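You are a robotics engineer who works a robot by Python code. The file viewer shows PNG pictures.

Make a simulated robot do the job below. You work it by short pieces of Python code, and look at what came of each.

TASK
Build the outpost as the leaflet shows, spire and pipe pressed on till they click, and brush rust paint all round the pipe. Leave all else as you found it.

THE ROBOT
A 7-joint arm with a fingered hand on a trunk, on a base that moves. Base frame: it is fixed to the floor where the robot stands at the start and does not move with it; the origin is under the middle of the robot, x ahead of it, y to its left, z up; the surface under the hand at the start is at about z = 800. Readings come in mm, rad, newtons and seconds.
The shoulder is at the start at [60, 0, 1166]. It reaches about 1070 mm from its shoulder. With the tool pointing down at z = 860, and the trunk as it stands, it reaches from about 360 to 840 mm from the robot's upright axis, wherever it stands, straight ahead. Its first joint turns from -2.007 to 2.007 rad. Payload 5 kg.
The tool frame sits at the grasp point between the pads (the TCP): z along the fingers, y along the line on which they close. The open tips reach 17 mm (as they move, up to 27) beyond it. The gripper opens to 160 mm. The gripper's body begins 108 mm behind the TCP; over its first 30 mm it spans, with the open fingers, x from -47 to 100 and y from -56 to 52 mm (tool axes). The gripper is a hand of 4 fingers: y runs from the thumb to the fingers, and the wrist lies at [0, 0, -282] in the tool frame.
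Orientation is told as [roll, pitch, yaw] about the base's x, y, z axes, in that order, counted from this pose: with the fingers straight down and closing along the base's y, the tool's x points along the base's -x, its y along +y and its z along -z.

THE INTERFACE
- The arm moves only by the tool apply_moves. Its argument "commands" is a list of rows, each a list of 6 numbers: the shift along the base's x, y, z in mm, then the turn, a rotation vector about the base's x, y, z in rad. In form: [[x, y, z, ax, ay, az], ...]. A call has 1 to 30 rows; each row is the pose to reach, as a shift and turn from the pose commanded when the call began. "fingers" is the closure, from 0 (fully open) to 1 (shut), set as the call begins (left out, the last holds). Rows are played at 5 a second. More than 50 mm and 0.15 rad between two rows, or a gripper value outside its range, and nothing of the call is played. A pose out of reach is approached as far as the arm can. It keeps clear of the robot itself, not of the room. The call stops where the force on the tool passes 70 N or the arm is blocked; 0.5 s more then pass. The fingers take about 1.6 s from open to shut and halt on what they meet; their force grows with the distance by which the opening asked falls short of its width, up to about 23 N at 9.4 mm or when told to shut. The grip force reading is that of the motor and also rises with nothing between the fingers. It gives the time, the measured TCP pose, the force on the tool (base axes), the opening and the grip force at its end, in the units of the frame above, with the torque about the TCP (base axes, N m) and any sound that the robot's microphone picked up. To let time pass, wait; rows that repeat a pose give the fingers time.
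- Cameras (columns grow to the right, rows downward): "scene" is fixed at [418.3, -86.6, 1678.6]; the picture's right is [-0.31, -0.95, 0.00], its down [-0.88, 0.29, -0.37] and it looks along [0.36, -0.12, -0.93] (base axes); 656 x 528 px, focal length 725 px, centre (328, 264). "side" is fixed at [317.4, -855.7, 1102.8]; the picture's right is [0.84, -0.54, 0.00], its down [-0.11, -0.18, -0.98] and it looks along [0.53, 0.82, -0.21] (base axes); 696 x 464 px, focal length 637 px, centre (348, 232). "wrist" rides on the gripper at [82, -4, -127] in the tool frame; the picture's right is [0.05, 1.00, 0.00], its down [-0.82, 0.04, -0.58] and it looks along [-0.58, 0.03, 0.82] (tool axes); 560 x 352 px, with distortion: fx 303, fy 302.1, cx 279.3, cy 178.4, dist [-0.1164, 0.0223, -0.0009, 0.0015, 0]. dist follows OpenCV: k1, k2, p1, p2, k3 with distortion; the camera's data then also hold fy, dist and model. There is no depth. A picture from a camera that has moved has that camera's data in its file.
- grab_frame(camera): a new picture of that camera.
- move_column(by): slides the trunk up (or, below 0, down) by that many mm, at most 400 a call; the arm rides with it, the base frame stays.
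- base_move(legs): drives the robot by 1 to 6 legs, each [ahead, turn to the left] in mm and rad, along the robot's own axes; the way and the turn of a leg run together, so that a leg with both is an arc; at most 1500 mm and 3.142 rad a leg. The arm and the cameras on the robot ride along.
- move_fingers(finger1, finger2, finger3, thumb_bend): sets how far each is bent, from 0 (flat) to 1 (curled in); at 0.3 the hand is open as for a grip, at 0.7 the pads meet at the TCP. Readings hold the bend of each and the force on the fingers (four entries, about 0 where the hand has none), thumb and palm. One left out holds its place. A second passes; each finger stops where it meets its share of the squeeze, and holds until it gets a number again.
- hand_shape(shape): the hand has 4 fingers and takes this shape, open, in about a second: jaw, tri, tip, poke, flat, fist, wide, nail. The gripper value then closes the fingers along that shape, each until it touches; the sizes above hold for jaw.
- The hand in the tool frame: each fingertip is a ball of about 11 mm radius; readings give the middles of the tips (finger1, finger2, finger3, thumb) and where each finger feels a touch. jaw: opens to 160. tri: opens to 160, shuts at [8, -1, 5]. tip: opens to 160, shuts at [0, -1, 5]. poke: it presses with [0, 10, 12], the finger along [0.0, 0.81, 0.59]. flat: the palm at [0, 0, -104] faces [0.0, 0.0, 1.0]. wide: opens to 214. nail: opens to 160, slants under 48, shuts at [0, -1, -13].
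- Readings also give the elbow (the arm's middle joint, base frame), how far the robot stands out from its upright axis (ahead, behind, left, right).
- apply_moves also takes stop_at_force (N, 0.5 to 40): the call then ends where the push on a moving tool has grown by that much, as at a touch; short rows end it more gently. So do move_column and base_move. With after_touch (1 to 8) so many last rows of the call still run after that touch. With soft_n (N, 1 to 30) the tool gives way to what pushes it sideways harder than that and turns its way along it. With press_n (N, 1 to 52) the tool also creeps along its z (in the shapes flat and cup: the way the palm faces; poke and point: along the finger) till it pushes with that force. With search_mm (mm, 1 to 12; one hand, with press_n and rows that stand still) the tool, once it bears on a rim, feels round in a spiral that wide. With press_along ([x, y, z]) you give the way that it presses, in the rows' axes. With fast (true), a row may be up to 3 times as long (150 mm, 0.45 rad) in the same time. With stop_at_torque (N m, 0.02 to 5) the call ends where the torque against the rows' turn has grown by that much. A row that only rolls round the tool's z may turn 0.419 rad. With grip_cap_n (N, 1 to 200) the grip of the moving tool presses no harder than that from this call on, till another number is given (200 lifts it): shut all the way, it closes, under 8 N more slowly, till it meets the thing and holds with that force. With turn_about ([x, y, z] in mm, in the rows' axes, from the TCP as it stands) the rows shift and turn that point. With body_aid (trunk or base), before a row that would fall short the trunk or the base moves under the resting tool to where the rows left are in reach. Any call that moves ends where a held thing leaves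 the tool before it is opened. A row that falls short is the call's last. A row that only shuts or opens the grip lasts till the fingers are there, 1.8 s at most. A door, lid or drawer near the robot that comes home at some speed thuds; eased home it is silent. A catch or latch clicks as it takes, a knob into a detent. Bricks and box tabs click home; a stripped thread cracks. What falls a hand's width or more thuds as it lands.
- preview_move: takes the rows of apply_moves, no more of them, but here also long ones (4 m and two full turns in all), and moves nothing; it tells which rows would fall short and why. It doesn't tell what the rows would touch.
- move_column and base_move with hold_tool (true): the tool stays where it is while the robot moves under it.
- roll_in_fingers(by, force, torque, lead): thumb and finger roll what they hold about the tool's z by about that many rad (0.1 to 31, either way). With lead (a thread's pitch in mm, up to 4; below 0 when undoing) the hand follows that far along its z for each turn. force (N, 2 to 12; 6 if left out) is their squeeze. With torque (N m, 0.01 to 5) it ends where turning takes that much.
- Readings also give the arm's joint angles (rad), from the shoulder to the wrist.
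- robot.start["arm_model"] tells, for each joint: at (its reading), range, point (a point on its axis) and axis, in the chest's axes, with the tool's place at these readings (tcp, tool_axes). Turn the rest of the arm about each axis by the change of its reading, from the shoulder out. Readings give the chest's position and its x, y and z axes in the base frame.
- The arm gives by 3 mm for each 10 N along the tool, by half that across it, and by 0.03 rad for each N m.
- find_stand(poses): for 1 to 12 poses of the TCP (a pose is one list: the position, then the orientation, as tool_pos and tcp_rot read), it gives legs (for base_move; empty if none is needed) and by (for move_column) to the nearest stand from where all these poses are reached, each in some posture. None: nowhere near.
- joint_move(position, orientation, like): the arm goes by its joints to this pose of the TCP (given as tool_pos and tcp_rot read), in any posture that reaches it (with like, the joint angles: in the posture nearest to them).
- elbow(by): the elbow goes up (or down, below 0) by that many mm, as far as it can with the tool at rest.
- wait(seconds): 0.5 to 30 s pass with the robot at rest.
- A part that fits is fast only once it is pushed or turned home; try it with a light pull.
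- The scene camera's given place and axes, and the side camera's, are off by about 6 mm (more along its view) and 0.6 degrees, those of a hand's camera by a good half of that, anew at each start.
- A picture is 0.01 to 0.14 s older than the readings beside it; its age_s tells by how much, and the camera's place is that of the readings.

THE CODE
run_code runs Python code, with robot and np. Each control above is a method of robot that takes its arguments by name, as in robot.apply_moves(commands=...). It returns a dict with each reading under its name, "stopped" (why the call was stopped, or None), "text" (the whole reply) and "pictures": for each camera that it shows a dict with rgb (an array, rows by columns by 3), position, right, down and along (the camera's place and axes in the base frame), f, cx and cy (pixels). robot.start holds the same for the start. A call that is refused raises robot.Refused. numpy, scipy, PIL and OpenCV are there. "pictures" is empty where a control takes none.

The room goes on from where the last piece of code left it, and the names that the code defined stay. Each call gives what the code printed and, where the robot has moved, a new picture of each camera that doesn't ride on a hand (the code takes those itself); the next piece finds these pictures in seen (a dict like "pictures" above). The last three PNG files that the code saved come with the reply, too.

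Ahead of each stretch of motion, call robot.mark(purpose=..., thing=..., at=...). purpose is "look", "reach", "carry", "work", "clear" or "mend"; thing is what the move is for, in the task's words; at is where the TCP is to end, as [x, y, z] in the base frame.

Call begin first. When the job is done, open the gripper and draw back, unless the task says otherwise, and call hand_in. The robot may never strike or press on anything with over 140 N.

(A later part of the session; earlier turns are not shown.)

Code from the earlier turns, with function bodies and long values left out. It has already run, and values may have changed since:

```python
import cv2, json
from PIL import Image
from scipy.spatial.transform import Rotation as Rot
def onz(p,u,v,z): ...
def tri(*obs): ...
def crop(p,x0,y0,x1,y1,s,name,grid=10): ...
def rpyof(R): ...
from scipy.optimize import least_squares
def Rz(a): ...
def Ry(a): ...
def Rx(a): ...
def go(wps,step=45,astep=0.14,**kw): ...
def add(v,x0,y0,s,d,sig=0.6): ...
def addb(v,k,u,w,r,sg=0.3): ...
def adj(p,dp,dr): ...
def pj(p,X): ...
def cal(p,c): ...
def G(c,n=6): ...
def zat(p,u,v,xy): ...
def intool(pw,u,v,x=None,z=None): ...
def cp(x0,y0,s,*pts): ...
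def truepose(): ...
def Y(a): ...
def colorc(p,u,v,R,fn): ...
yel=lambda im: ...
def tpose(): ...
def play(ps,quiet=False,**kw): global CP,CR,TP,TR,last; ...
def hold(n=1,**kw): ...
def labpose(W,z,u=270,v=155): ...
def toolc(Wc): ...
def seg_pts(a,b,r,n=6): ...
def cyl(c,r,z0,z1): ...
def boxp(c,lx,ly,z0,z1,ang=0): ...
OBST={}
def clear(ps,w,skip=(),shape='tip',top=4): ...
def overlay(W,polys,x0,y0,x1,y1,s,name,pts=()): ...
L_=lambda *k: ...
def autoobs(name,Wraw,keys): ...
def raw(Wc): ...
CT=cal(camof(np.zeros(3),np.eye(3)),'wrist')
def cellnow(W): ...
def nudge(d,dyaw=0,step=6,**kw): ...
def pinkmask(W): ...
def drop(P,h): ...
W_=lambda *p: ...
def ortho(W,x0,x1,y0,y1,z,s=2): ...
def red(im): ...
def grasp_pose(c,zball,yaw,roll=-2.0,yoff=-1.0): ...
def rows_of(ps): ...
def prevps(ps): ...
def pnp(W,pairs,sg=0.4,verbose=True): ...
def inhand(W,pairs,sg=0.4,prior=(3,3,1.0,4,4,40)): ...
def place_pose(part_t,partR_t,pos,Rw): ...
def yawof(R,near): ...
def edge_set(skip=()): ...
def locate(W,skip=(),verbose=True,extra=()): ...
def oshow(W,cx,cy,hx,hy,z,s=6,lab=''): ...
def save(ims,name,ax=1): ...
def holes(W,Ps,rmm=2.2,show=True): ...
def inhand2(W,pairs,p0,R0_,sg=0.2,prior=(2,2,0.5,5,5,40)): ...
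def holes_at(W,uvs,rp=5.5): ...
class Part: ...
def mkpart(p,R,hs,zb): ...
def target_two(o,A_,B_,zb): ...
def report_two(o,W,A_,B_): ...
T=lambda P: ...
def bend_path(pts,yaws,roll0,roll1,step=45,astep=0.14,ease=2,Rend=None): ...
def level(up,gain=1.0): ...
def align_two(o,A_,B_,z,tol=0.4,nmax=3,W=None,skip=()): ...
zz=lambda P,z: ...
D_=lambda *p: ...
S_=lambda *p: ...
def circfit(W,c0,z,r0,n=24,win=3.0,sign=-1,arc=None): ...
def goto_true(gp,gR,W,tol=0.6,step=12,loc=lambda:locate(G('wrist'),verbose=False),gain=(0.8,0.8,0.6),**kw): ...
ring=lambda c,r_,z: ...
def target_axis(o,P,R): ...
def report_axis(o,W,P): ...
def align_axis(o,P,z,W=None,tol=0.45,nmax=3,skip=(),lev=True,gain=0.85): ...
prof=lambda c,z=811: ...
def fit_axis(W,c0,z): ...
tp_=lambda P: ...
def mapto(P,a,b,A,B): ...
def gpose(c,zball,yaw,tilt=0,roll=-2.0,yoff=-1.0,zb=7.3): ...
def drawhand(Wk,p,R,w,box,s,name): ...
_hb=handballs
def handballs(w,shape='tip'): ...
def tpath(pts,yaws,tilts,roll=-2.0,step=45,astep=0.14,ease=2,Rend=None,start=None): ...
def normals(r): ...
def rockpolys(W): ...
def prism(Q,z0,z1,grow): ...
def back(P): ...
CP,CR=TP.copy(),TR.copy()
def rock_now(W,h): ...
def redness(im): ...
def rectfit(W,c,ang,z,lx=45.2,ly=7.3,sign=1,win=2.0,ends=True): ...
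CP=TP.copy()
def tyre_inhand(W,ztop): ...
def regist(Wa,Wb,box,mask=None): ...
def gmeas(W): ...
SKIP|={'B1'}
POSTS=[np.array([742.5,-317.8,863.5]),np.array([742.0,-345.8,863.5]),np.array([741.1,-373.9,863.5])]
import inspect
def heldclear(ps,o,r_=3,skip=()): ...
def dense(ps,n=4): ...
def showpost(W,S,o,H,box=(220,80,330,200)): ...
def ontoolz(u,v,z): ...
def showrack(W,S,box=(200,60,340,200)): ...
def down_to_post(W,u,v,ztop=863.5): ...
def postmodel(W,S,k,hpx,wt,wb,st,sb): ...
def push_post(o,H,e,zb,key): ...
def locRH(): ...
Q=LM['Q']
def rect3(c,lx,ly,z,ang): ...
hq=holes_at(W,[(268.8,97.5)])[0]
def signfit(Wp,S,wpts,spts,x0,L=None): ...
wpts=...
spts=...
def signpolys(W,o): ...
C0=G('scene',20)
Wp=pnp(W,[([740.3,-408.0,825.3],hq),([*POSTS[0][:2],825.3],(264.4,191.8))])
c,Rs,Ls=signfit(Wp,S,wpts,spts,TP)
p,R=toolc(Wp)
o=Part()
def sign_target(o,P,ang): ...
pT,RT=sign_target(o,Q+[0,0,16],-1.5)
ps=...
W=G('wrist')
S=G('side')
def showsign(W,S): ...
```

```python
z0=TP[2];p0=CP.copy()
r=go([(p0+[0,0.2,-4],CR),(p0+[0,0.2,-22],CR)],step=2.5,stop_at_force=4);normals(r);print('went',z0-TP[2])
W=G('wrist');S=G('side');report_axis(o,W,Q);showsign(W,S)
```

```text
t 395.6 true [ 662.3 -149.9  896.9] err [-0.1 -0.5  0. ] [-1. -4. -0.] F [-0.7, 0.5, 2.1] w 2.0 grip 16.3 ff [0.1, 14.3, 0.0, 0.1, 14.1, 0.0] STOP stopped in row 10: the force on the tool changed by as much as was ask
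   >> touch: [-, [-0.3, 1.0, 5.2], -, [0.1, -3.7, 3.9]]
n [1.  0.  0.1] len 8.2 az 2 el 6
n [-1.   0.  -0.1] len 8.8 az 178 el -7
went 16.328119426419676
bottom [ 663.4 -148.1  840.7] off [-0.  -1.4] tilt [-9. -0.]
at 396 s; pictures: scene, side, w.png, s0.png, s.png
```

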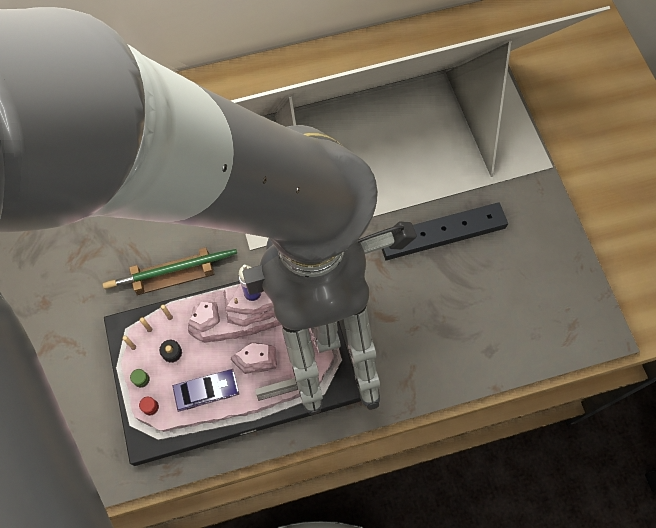

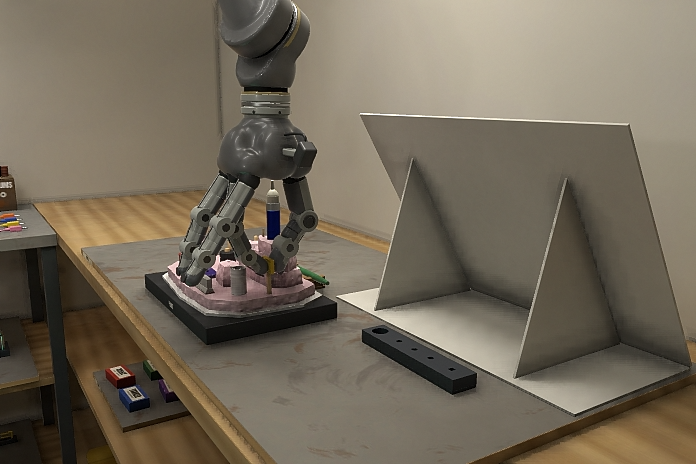

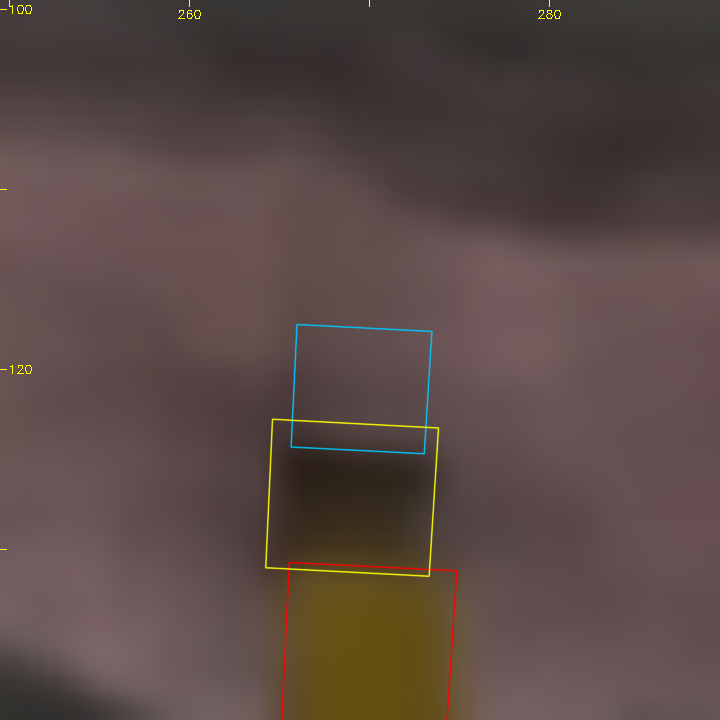

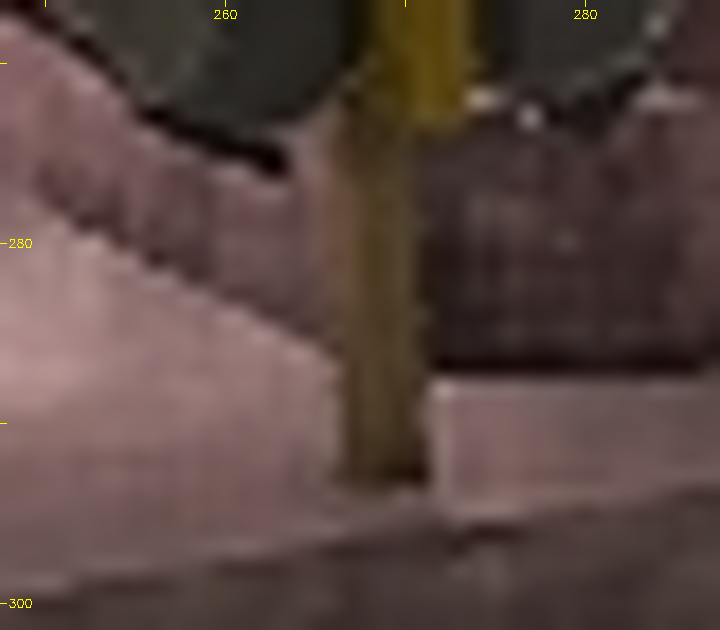

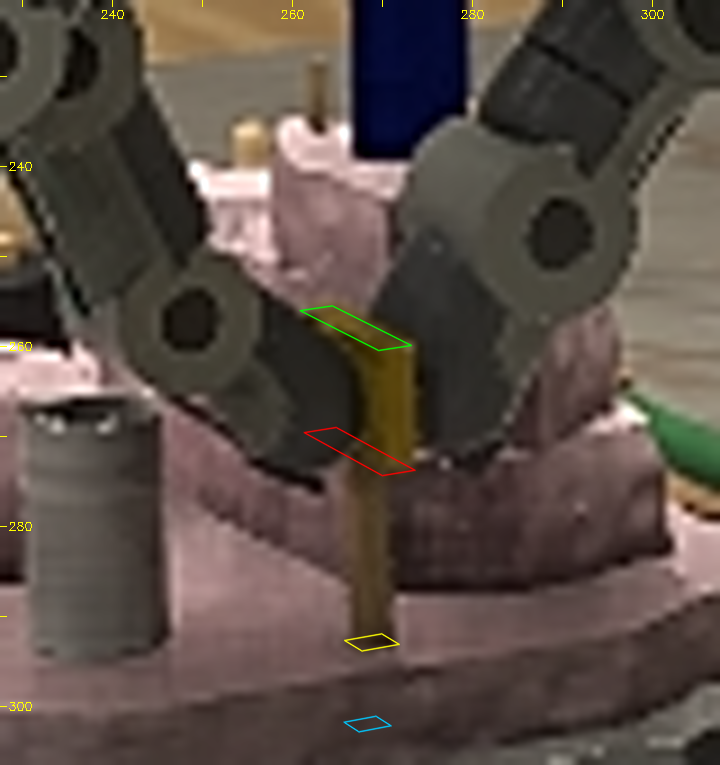

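```python
robot.mark(purpose='clear',thing='GAS sign',at=[float(v) for v in TP+[0,-3,60]])
r=hold(1,fingers=0.88)
p0=CP.copy();r=go([(p0+[0,-1,28],CR),(p0+[-4,-6,62],CR)],step=17)
OBST['sign']=np.vstack([boxp(Q,5,26,880,899,-1.5),cyl(Q,3.5,852.7,880)]);SKIP.add('Q')
W=G('wrist');S=G('side');Image.fromarray(cv2.resize(W['rgb'],None,fx=2,fy=2,interpolation=cv2.INTER_CUBIC)).save('w.png');crop(S,140,170,345,350,4,'s.png')
print(last['text'])
```

```text
t 397.1 true [ 662.3 -149.9  896.5] err [-0.1 -0.5 -0.4] [-1. -4. -0.] F [0.8, 0.4, -0.1] w 19.8 grip 0.1 ff [0.0, 0.0, 0.0, 0.0, 0.0, 0.0] 
   >> mean force: [-0.22, 0.13, 0.69]
t 398.6 true [ 659.8 -156.4  959.9] err [ 1.4 -0.9  0.9] [ 1.  1. -1.] F [-0.7, 0.1, 0.4] w 19.8 grip 0.0 ff [0.0, 0.0, 0.1, 0.0, 0.0, 0.0] 
clock: 398.6
tool_pos: [659.0, -155.5, 959.3]
tcp_rot: [0.024, -0.008, 1.555]
force: [-0.7, 0.1, 0.4]
torque: [-0.02, -0.02, 0.02]
width: 19.8
grip_force: 0.0
shape: tip
bend: [0.02, 0.65, 0.02, 0.65]
finger forces: [0.0, 0.0, 0.1, 0.0, 0.0, 0.0]
fingertips: [[29.8, 122.3, -13.1], [-0.1, 19.9, 6.6], [-29.4, 122.8, -12.6], [0.3, -21.6, 4.0]]
joint angles: [-0.253, 0.675, -0.716, 2.142, 0.583, 0.731, 1.951]
elbow: [515.3, 40.7, 1544.3]
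joints allow a turn about the tool's z of: [2.094, -6.283]
trunk travel left (down, up): [-873.0, 117.0]
robot x, y, heading: [190.9, 1.9, -0.004]
stands out: [547.0, 302.0, 345.0, 345.0]
chest position: [191.4, 0.4, 1264.3]
chest axes: [[1.0, 0.0, -0.0002], [0.0, 1.0, -0.0001], [0.0002, 0.0001, 1.0]]
at 399 s; pictures: scene, side, w.png, s.png
```

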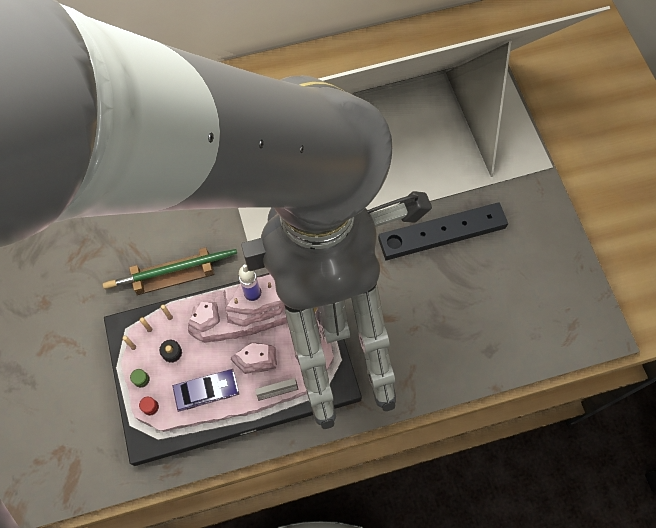

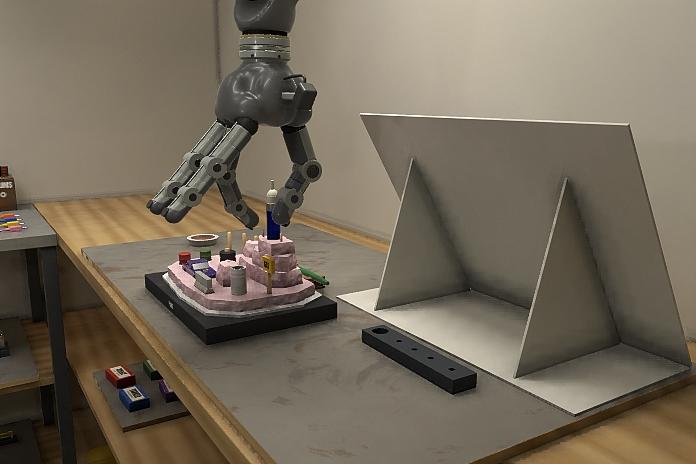

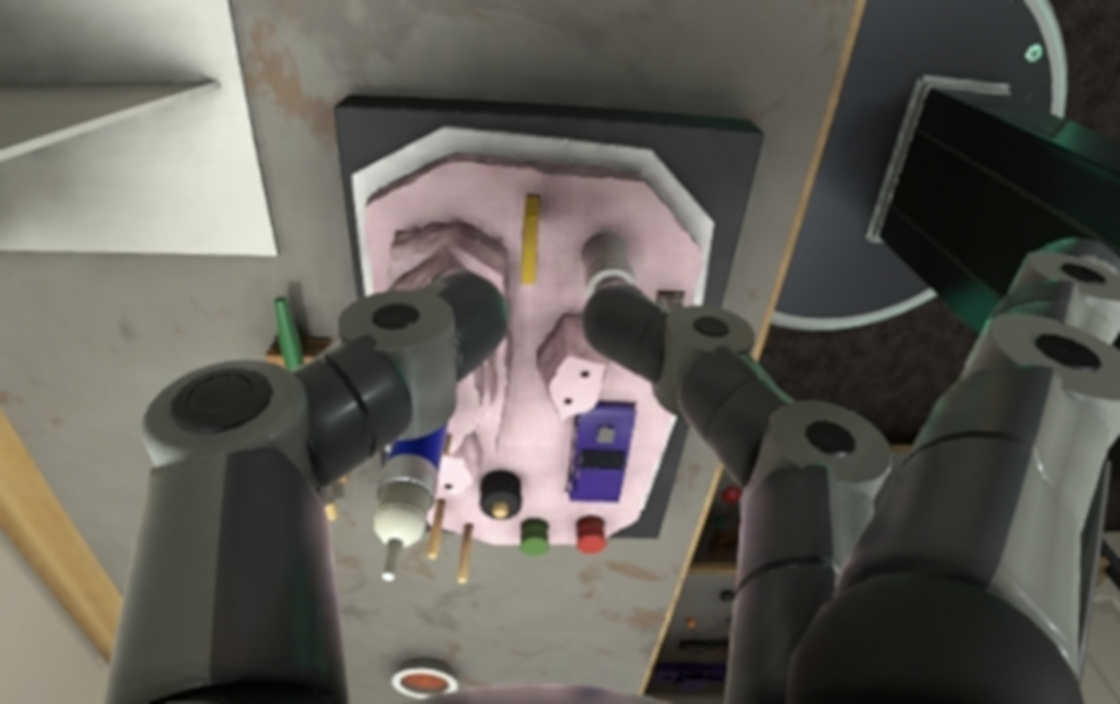

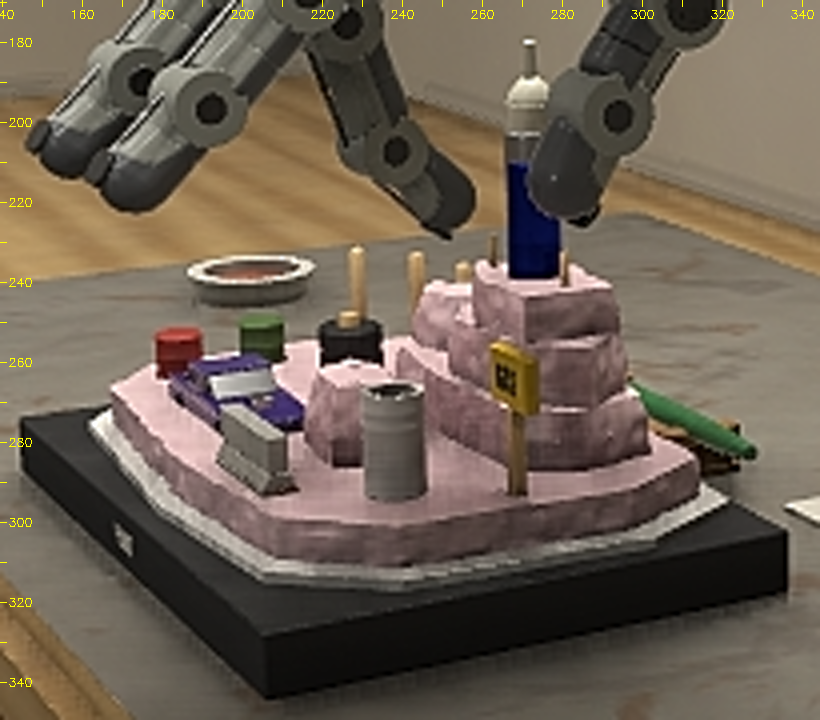

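```python
C0=G('scene',24);S0=G('side',24)
save([oshow(C0,793,0,35,100,831,s=6,lab='z831')],'a.png')
save([oshow(C0,793,0,35,100,818,s=6,lab='z818')],'b.png')
crop(S0,180,225,230,255,18,'c.png')
print(OBST['rest'].min(0),OBST['rest'].max(0),OBST['brush'].min(0),OBST['brush'].max(0))
am=robot.start['arm_model'];print(am)
```

```text
[778.8 -46.3 824. ] [807.2  46.3 834. ] [786.7 -86.4 830.3] [799.2  82.9 835.5]
{'at': [0.24435, 0.34069, -0.02793, 1.95564, -0.25028, 0.98716, -2.11272], 'range': [[-1.95477, 1.95477], [-0.31416, 2.70526], [-2.56563, 2.56563], [0.03491, 2.56563], [-2.86234, 2.86234], [-2.86234, 2.86234], [-3.00197, 3.00197]], 'point': [[59.9, 0.0, -99.9], [59.9, 0.0, 0.1], [97.6, -9.4, 109.5], [221.2, -41.4, 351.5], [337.1, -74.0, 297.7], [529.4, -129.1, 120.3], [529.4, -129.1, 50.3]], 'axis': [[0.0, 0.0, -1.0], [0.2419, 0.9703, 0.0], [0.3241, -0.0808, 0.9425], [0.2673, 0.9636, -0.0093], [0.7194, -0.206, -0.6633], [0.4466, 0.7419, -0.5001], [0.0001, 0.0001, -1.0]], 'slides': [False, False, False, False, False, False, False], 'tcp': [529.4, -129.1, -161.4], 'tool_axes': [[-1.0, -0.0001, -0.0001], [-0.0001, 1.0, 0.0001], [0.0001, 0.0001, -1.0]]}
at 399 s; pictures: a.png, b.png, c.png
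```

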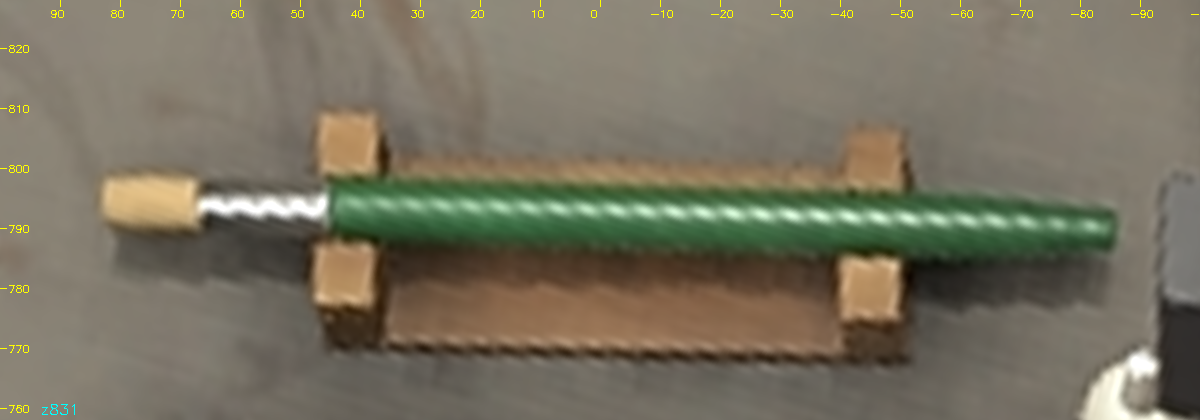

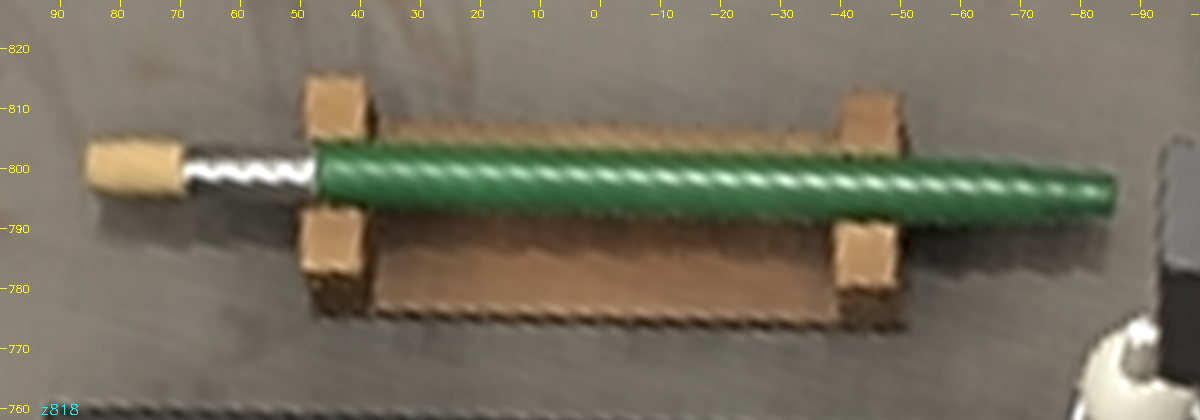

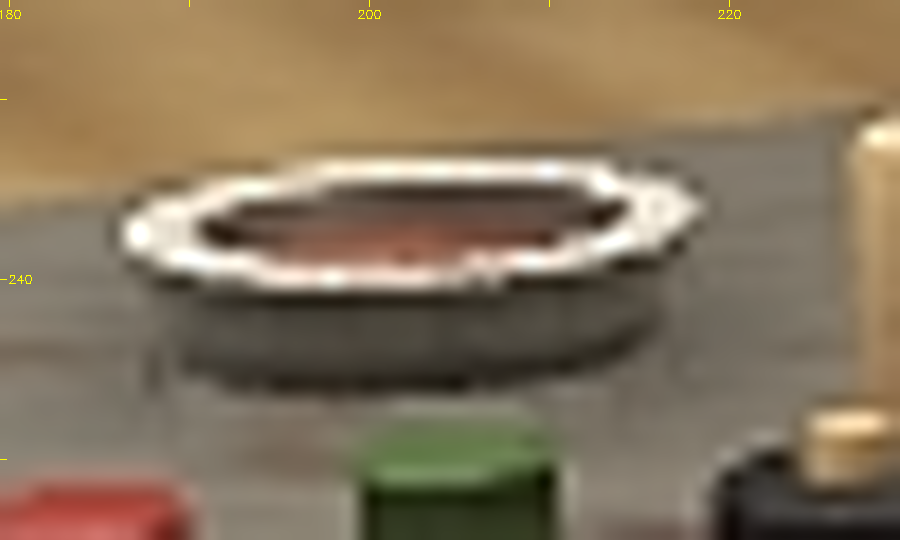

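```python
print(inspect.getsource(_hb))
crop(S0,285,250,360,325,12,'a.png');crop(C0,95,240,245,330,7,'b.png')
W=G('wrist',12);crop(W,120,120,200,200,10,'c.png')
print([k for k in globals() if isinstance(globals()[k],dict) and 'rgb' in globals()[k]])
```

```text
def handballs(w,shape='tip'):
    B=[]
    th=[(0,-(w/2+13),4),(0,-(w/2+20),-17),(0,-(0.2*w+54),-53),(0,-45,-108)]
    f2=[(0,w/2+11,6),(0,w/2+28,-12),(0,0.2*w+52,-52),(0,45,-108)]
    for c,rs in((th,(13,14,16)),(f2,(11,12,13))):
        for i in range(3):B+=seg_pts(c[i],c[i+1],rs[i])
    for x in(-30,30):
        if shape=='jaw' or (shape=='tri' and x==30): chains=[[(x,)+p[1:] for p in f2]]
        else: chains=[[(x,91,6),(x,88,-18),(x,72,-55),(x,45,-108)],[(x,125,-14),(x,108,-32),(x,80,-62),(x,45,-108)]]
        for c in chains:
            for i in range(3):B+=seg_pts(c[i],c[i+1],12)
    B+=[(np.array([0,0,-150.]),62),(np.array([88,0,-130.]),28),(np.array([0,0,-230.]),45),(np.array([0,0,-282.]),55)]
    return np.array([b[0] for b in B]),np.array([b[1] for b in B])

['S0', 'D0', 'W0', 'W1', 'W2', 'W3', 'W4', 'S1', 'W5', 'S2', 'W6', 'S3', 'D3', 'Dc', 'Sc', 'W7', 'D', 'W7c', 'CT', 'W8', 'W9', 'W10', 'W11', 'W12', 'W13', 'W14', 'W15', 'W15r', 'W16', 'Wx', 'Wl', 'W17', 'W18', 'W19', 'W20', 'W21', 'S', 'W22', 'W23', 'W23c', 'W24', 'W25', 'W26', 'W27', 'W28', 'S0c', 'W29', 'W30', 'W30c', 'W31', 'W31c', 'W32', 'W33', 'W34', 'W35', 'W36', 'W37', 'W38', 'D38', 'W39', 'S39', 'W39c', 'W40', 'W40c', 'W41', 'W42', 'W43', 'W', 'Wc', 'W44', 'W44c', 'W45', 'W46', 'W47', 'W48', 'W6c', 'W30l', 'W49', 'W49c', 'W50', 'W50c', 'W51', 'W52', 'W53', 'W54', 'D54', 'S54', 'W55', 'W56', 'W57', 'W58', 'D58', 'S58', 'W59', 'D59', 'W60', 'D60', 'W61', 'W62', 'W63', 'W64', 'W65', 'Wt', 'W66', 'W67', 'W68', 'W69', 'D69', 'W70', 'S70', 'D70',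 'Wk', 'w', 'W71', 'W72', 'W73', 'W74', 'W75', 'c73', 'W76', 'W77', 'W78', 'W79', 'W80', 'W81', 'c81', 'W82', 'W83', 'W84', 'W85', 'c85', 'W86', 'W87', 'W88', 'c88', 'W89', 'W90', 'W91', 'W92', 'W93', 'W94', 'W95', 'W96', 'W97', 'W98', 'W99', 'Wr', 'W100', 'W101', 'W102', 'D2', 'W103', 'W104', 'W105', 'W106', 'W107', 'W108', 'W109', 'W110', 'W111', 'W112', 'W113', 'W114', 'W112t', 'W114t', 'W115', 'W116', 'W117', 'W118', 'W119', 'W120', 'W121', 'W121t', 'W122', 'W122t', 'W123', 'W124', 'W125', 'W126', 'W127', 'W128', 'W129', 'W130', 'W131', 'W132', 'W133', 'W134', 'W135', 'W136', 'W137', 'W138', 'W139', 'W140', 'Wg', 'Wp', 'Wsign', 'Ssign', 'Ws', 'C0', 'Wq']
at 399 s; pictures: a.png, b.png, c.png
```

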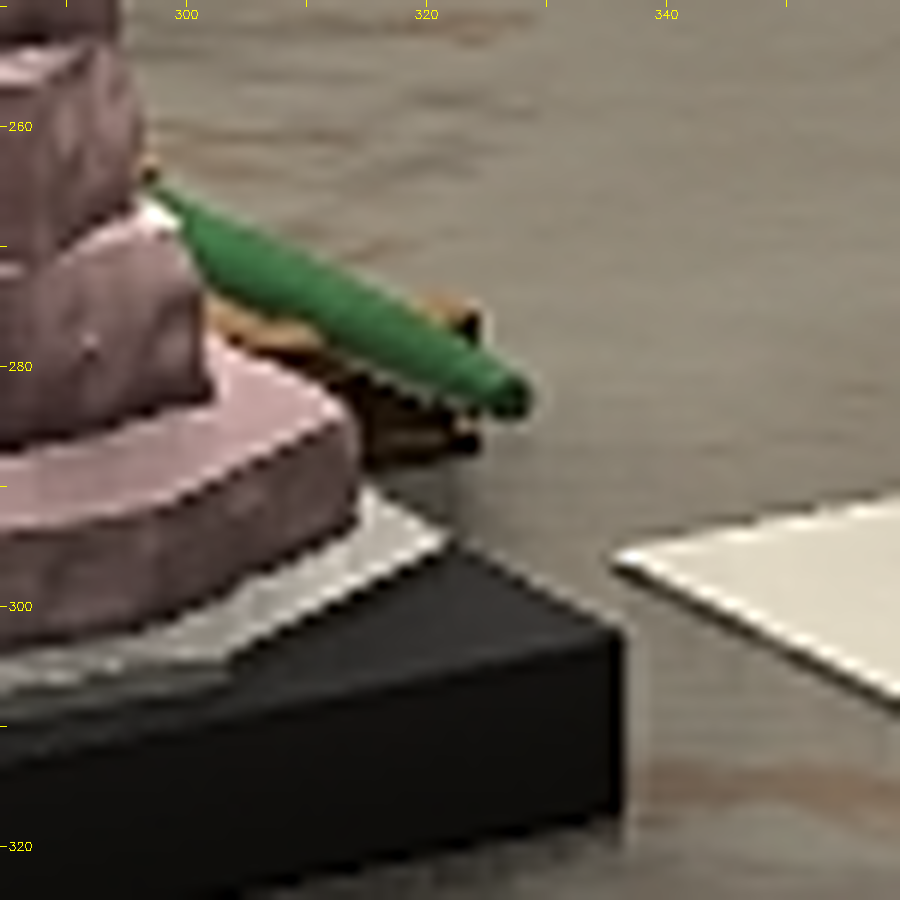

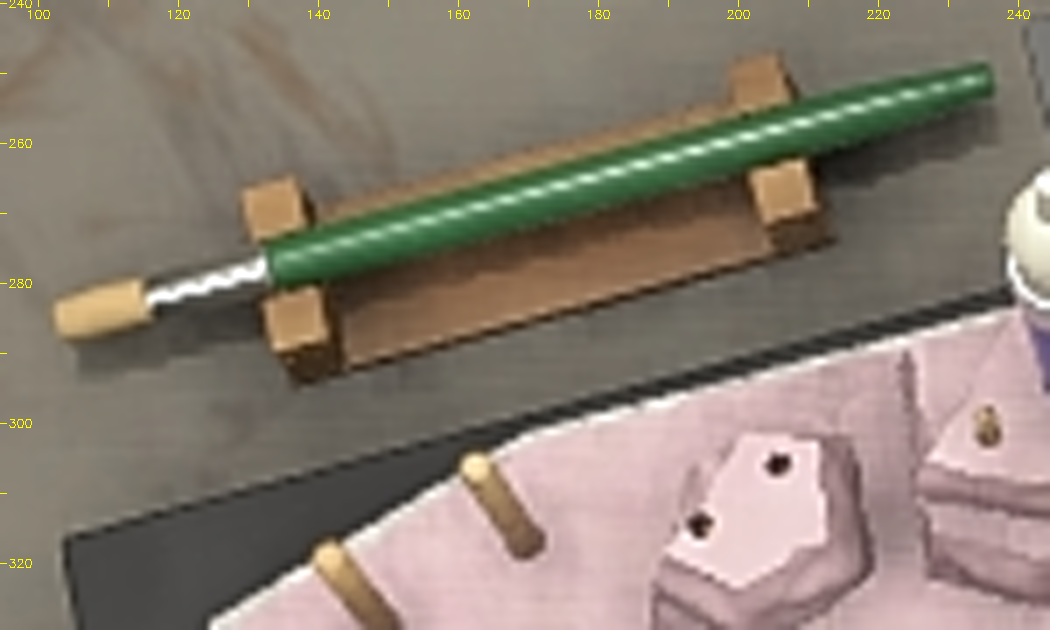

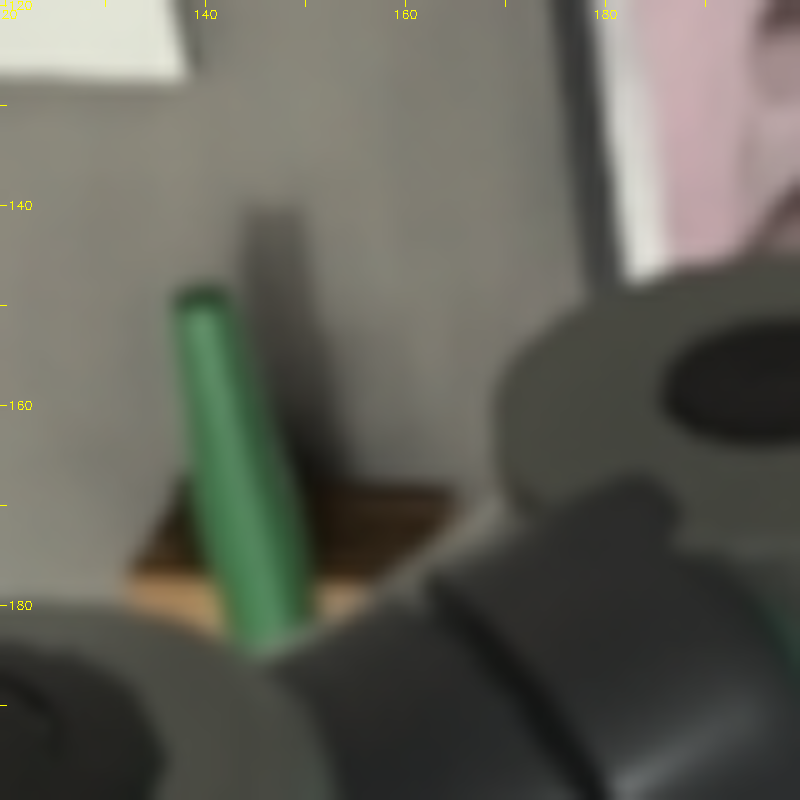

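```python
print('far cheek',tri((S0,324.3,275.3),(C0,205.3,247.2)),tri((S0,324.3,275.3),(C0,205.3,247.2),(W,132.3,177)))
bc,e=tri((S0,336.2,302.2),(C0,319,259.5));print('board rr',bc,e,'rl',onz(C0,103.7,316.5,bc[2]))
print('end',tri((S0,327,282.7),(C0,235.8,250.8),(W,139.5,149.7)))
for z in (828,830):
    print(z,[onz(C0,*uv,z).round(1) for uv in [(205.3,247.2),(198.3,248.7),(211.3,269.2),(204,271.5),(209.5,262),(129,266.5),(136.7,264.8),(134.5,289.5),(141.7,287.3),(132,282)]])
print('bottom',onz(C0,213.7,273.7,811),onz(C0,136.5,294.3,811),onz(S0,324.3,287,811))
print('base top',onz(C0,204.7,275,814),onz(C0,143.7,291,814))
print('foam rear',[onz(C0,*uv,852.7).round(1) for uv in [(170,302),(200,293.7),(238,284.3),(125,328)]])
print(OBST['foam'].min(0),OBST['foam'].max(0))
# which stored wrist pictures see the rest or the dish best
for name,P in (('rest',np.array([792,-20,830.])),('dish',np.array([760,338,820.]))):
    out=[]
    for k,v in list(globals().items()):
        if isinstance(v,dict) and 'rgb' in v and 'dist' in v and k!='CT':
            d=P-v['position']
            if d@v['along']>50:
                u=pj(v,P)[0]
                if 30<u[0]<530 and 15<u[1]<335: out.append((round(np.linalg.norm(d)),k,u.round().tolist()))
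    print(name,sorted(out)[:14])
```

```text
far cheek (array([807.1, -50. , 829.2]), array([0.2, 0.2])) (array([807. , -50.3, 829. ]), array([0.3, 0.3, 0.5]))
board rr [ 745.7 -180.8  833.6] [0.1 0.1] rl [753.7  88.7 833.6]
end (array([790.6, -85.3, 829. ]), array([0.2, 0. , 0.2]))
828 [array([807.5, -49.9, 828. ]), array([808.1, -41. , 828. ]), array([776.2, -49.8, 828. ]), array([776. , -40.4, 828. ]), array([786.3, -50. , 828. ]), array([810.9,  47.2, 828. ]), array([810.2,  37.6, 828. ]), array([778.9,  47. , 828. ]), array([779.,  38., 828.]), array([789.5,  47.9, 828. ])]
830 [array([806.5, -50. , 830. ]), array([807.2, -41.1, 830. ]), array([775.4, -49.9, 830. ]), array([775.2, -40.5, 830. ]), array([785.4, -50.1, 830. ]), array([810. ,  46.9, 830. ]), array([809.3,  37.3, 830. ]), array([778. ,  46.7, 830. ]), array([778.1,  37.6, 830. ]), array([788.6,  47.6, 830. ])]
bottom [776.6 -50.3 811. ] [779.1  48.8 811. ] [806.4 -51.1 811. ]
base top [777.1 -39.2 814. ] [779.4  38.8 814. ]
foam rear [array([740. ,   6. , 852.7]), array([739.3, -30.4, 852.7]), array([737.1, -76.7, 852.7]), array([724.5,  63.5, 852.7])]
[ 581.1 -166.2  852.5] [742.9  78.2 852.5]
rest [(226, 'W78', [400.0, 100.0]), (226, 'W79', [400.0, 100.0]), (239, 'W77', [395.0, 82.0]), (243, 'W76', [393.0, 80.0]), (260, 'W117', [300.0, 260.0]), (260, 'W125', [301.0, 261.0]), (261, 'W118', [300.0, 260.0]), (264, 'W31', [339.0, 303.0]), (264, 'W31c', [336.0, 305.0]), (265, 'W32', [336.0, 303.0]), (267, 'W127', [324.0, 300.0]), (268, 'W128', [324.0, 300.0]), (269, 'W116', [300.0, 247.0]), (271, 'W124', [300.0, 247.0])]
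dish [(221, 'W51', [36.0, 122.0]), (233, 'W121', [240.0, 303.0]), (239, 'W120', [241.0, 287.0]), (239, 'W49', [55.0, 109.0]), (239, 'W49c', [56.0, 111.0]), (242, 'W122', [245.0, 279.0]), (246, 'W119', [162.0, 229.0]), (267, 'W112', [471.0, 293.0]), (271, 'W113', [463.0, 285.0]), (274, 'W111', [463.0, 279.0]), (287, 'W114', [451.0, 254.0]), (289, 'W110', [445.0, 248.0]), (293, 'W7', [226.0, 305.0]), (298, 'W7c', [221.0, 301.0])]
at 399 s; pictures: none, as the robot has not moved
```

```python
PIPE=np.array([631.9,-126.4]);DISH=np.array([760,338.])
RH0=np.array([[0,0,1],[0,-1,0],[1,0,0]],float)  # columns: tool x up, y -> -y, z -> +x
def Rhand(psi,pitch=0): return Rz(psi)@Ry(pitch)@RH0
print(Rhand(0,20)@[0,0,1])
TIP=np.array([-84.5,0,7.5])
def lean(az,deg): return Rot.from_rotvec(np.radians(deg)*np.array([-np.sin(np.radians(az)),np.cos(np.radians(az)),0])).as_matrix()
def paintpose(az,z,r_=14,deg=7,psi=-10,tip=None):
    tip=TIP if tip is None else tip
    R=lean(az,deg)@Rhand(psi);P=np.array([*(PIPE+r_*np.array([np.cos(np.radians(az)),np.sin(np.radians(az))])),z]);return P-R@tip,R
def dippose(z,psi=15,pitch=25):
    R=Rhand(psi,pitch);return np.array([*DISH,z])-R@TIP,R
bp,bR=gpose([792.6,-1.5],832.5,-271.5,0,roll=-15.5,yoff=0.5,zb=6)
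for dx,dz in ((0,0),(80,0),(120,0),(160,0),(200,0),(120,100),(160,100),(200,100)):
    sh=np.array([dx,0,dz])
    seq=[(np.array([728,-90,1030.]),CR),(bp+[0,0,120],bR),(bp,bR),(bp+[0,0,120],bR),(np.array([770,200,990.]),Rhand(45,60)),dippose(870),dippose(815),dippose(900),(np.array([600,100,1040.]),Rhand(0,10)),paintpose(180,930)]+[paintpose(a,858) for a in range(180,541,60)]
    t=robot.preview_move(commands=rows_of([(p+sh,R) for p,R in seq]))['text'];print(dx,dz,t[:420].replace('\n',' | '));print()
```

```text
[ 0.9  0.  -0.3]
0 0 would fall short: row 9, 10, 11, 12, 13, 14, 15, 16, 17 (row 9: joint 4 at its end (1 is at the shoulder); short by 143.0 mm and 0.192 rad; another posture of the arm reaches the last pose; with body_aid the robot looks for a place from which the rows are in reach) | fingertips at the last pose, as now bent (base frame): [[562.0, -244.0, 966.0], [602.0, -146.0, 941.0], [569.0, -244.0, 906.0], [607.0, -104.0, 941.0]]

80 0 would fall short: row 9, 10 (row 9: joint 4 at its end (1 is at the shoulder); short by 76.0 mm and 0.105 rad; another posture of the arm reaches the last pose; with body_aid the robot looks for a place from which the rows are in reach) | fingertips at the last pose, as now bent (base frame): [[642.0, -244.0, 966.0], [682.0, -146.0, 941.0], [649.0, -244.0, 906.0], [687.0, -104.0, 941.0]]

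120 0 would fall short: row 9, 10 (row 9: joint 4 at its end (1 is at the shoulder); short by 34.0 mm and 0.035 rad; another posture of the arm reaches the last pose; with body_aid the robot looks for a place from which the rows are in reach) | fingertips at the last pose, as now bent (base frame): [[682.0, -244.0, 966.0], [722.0, -146.0, 941.0], [689.0, -244.0, 906.0], [727.0, -104.0, 941.0]]

160 0 would fall short: row 3 (row 3: the arm is stretched; short by 40.0 mm and 0.0 rad; another posture of the arm reaches the last pose; with body_aid the robot looks for a place from which the rows are in reach) | fingertips at the last pose, as now bent (base frame): [[722.0, -244.0, 966.0], [762.0, -146.0, 941.0], [729.0, -244.0, 906.0], [767.0, -104.0, 941.0]]

200 0 would fall short: row 2, 3, 4, 5 (row 2: the arm is stretched; short by 33.0 mm and 0.07 rad; another posture of the arm reaches the last pose; with body_aid the robot looks for a place from which the rows are in reach) | fingertips at the last pose, as now bent (base frame): [[762.0, -244.0, 966.0], [802.0, -146.0, 941.0], [769.0, -244.0, 906.0], [807.0, -104.0, 941.0]]

120 100 would fall short: row 9, 10, 11, 12, 13, 14, 15, 16, 17 (row 9: joint 4 at its end (1 is at the shoulder); short by 89.0 mm and 0.122 rad; another posture of the arm reaches the last pose; with body_aid the robot looks for a place from which the rows are in reach) | fingertips at the last pose, as now bent (base frame): [[682.0, -244.0, 1066.0], [722.0, -146.0, 1041.0], [689.0, -244.0, 1006.0], [727.0, -104.0, 1041.0]]

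160 100 would fall short: row 9, 10, 11, 12, 13 (row 9: joint 4 at its end (1 is at the shoulder); short by 46.0 mm and 0.052 rad; another posture of the arm reaches the last pose; with body_aid the robot looks for a place from which the rows are in reach) | fingertips at the last pose, as now bent (base frame): [[722.0, -244.0, 1066.0], [762.0, -146.0, 1041.0], [729.0, -244.0, 1006.0], [767.0, -104.0, 1041.0]]

200 100 would fall short: row 2, 3, 4, 5, 10 (row 2: the arm is stretched; short by 38.0 mm and 0.07 rad; another posture of the arm reaches the last pose; with body_aid the robot looks for a place from which the rows are in reach) | fingertips at the last pose, as now bent (base frame): [[762.0, -244.0, 1066.0], [802.0, -146.0, 1041.0], [769.0, -244.0, 1006.0], [807.0, -104.0, 1041.0]]
at 399 s; pictures: scene, side
```

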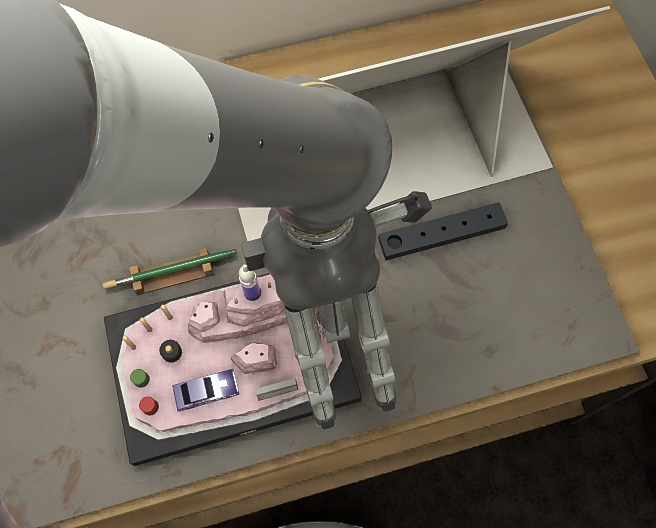

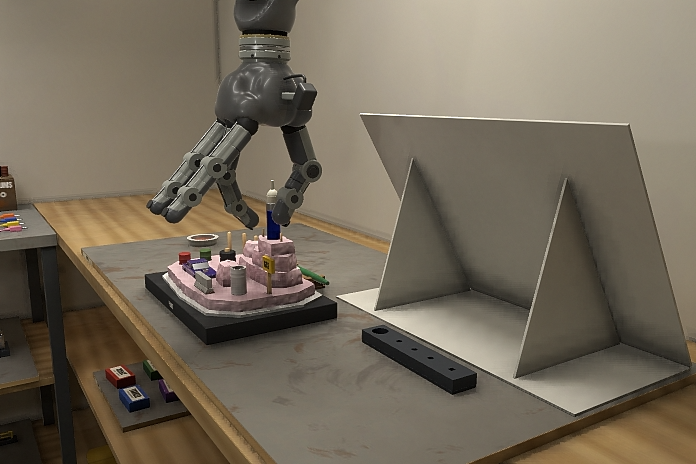

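```python
import re
def pv(seq,dx=0,dz=0,dy=0):
    sh=np.array([dx,dy,dz]);t=robot.preview_move(commands=rows_of([(p+sh,R) for p,R in seq]))['text'].split('\n')[0];return t.split('; another')[0].split('; with body')[0]
pre=[(np.array([728,-90,1030.]),CR),(bp+[0,0,120],bR),(bp,bR),(bp+[0,0,120],bR),(np.array([770,200,990.]),Rhand(45,60)),dippose(870),dippose(815),dippose(900),(np.array([620,100,1010.]),Rhand(0,10))]
for psi in (-10,10):
  for dx,dz in ((0,-110),(60,-110),(100,-110),(100,-50),(130,0),(140,30),(170,-50)):
    seq=pre+[paintpose(180,905,psi=psi)]+[paintpose(a,858,psi=psi) for a in range(180,541,60)]+[paintpose(a,884,psi=psi) for a in range(180,541,60)]
    print(psi,dx,dz,pv(seq,dx,dz))
```

```text
-10 0 -110 would fall short: row 9, 10, 11, 12, 13, 14, 15, 16, 17, 18, 19, 20, 21, 22, 23, 24 (row 9: the arm would meet the robot's body; short by 16.0 mm and 0.017 rad
-10 60 -110 every row is in reach
-10 100 -110 every row is in reach
-10 100 -50 every row is in reach
-10 130 0 every row is in reach
-10 140 30 every row is in reach
-10 170 -50 would fall short: row 2, 3, 4 (row 2: the arm is stretched; short by 7.0 mm and 0.017 rad
10 0 -110 would fall short: row 9, 10, 11, 12, 13, 14, 15, 16, 17, 18, 19, 20, 21, 22, 23, 24 (row 9: the arm would meet the robot's body; short by 16.0 mm and 0.017 rad
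10 60 -110 every row is in reach
10 100 -110 every row is in reach
10 100 -50 every row is in reach
10 130 0 every row is in reach
10 140 30 every row is in reach
10 170 -50 would fall short: row 2, 3, 4 (row 2: the arm is stretched; short by 7.0 mm and 0.017 rad
at 399 s; pictures: scene, side
```

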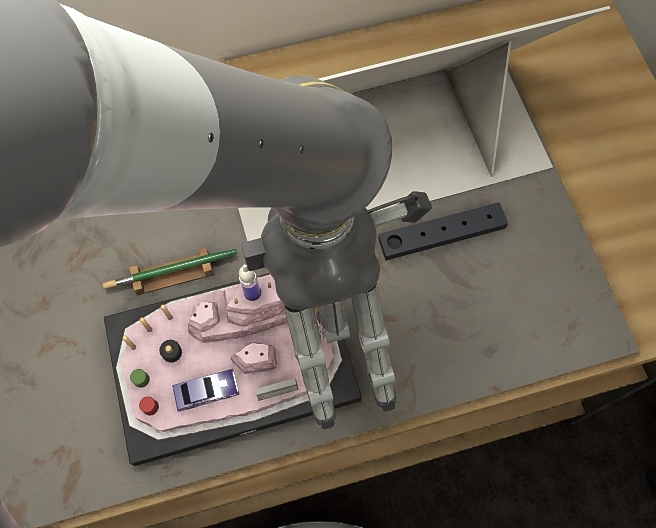

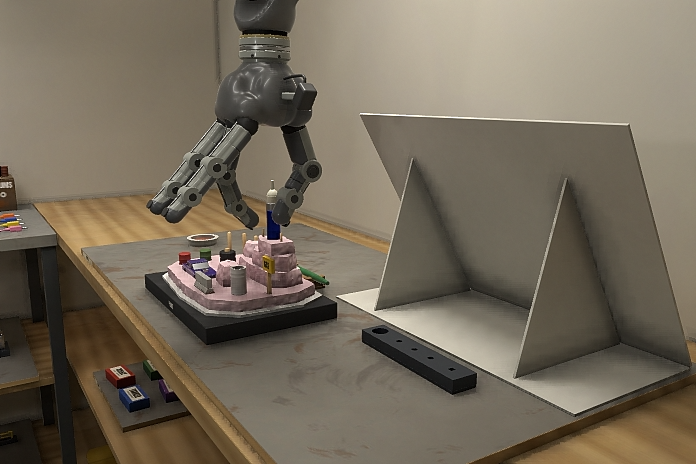

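```python
seq=pre+[paintpose(180,905)]+[paintpose(a,858) for a in range(180,541,60)]+[paintpose(a,884) for a in range(180,541,60)]
for dx,dz in ((85,-90),(110,-90),(140,-90),(110,-60),(110,-115),(70,-90),(155,-90)):
    print(dx,dz,pv(seq,dx,dz))
print(robot.find_stand(poses=[[*map(float,p),*map(float,rpyof(R))] for p,R in [(bp,bR),dippose(815),paintpose(0,884),paintpose(180,858),paintpose(90,858),paintpose(270,858)]])['text'][:400])
```

```text
85 -90 every row is in reach
110 -90 every row is in reach
140 -90 would fall short: row 3 (row 3: the arm is stretched; short by 40.0 mm and 0.0 rad
110 -60 every row is in reach
110 -115 every row is in reach
70 -90 every row is in reach
155 -90 would fall short: row 3, 4 (row 3: the arm is stretched; short by 100.0 mm and 0.0 rad
legs: []
by: 0.0
at 399 s; pictures: scene, side
```

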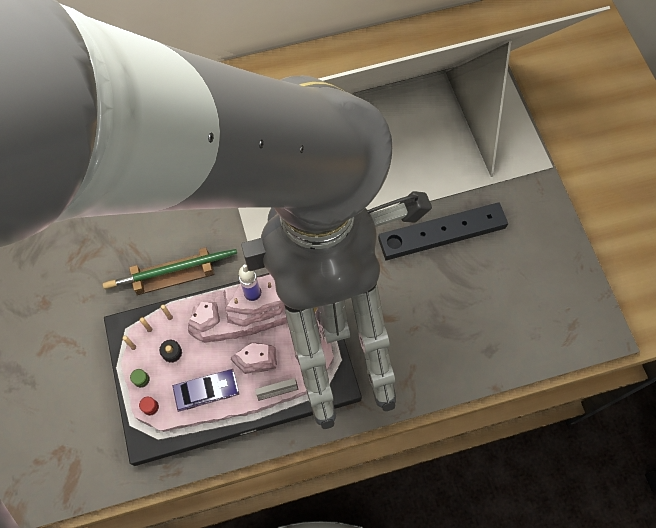

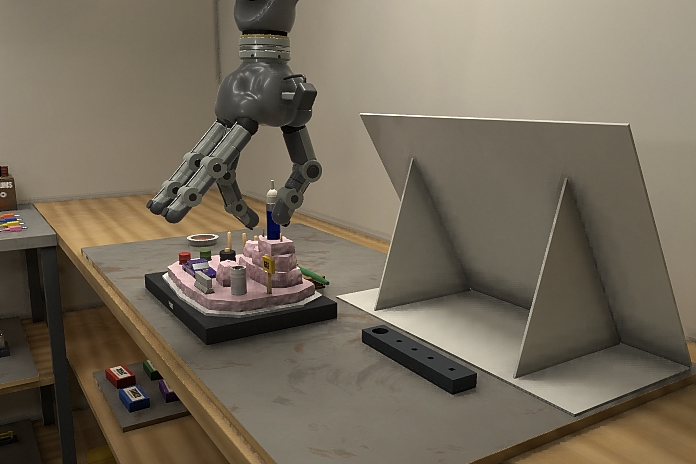

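```python
robot.mark(purpose='reach',thing='brush',at=[float(v) for v in bp])
e0=TP-CP
r=robot.move_column(by=80);print(r['stopped'],r['tool_pos'])
r=robot.base_move(legs=[[-100,0]]);print(r['stopped'],r['tool_pos'],[l for l in r['text'].split('\n') if l.startswith(('robot x','trunk','joint angles'))])
r=robot.hand_shape(shape='jaw');last=r
TP,TR=tpose();CP=TP-e0;print(TP,CP,np.round(1000*Rot.from_matrix(TR@CR.T).as_rotvec()),r['tool_pos'],r['fingertips'])
W=G('wrist');Image.fromarray(cv2.resize(W['rgb'],None,fx=2,fy=2,interpolation=cv2.INTER_CUBIC)).save('w.png')
```

```text
None [659.3, -155.8, 1039.3]
None [558.7, -156.1, 1039.8] ['joint angles: [-0.251, 0.675, -0.712, 2.142, 0.579, 0.73, 1.953]', 'trunk travel left (down, up): [-953.0, 37.0]', 'robot x, y, heading: [90.4, 2.2, 0.001]']
[ 560.9 -155.  1040.2] [ 559.5 -154.1 1039.3] [2. 1. 1.] [559.6, -155.1, 1040.9] [[31.0, 92.2, 6.0], [0.1, 87.6, 7.3], [-30.4, 91.7, 5.7], [0.4, -88.0, 6.2]]
at 403 s; pictures: scene, side, w.png
```

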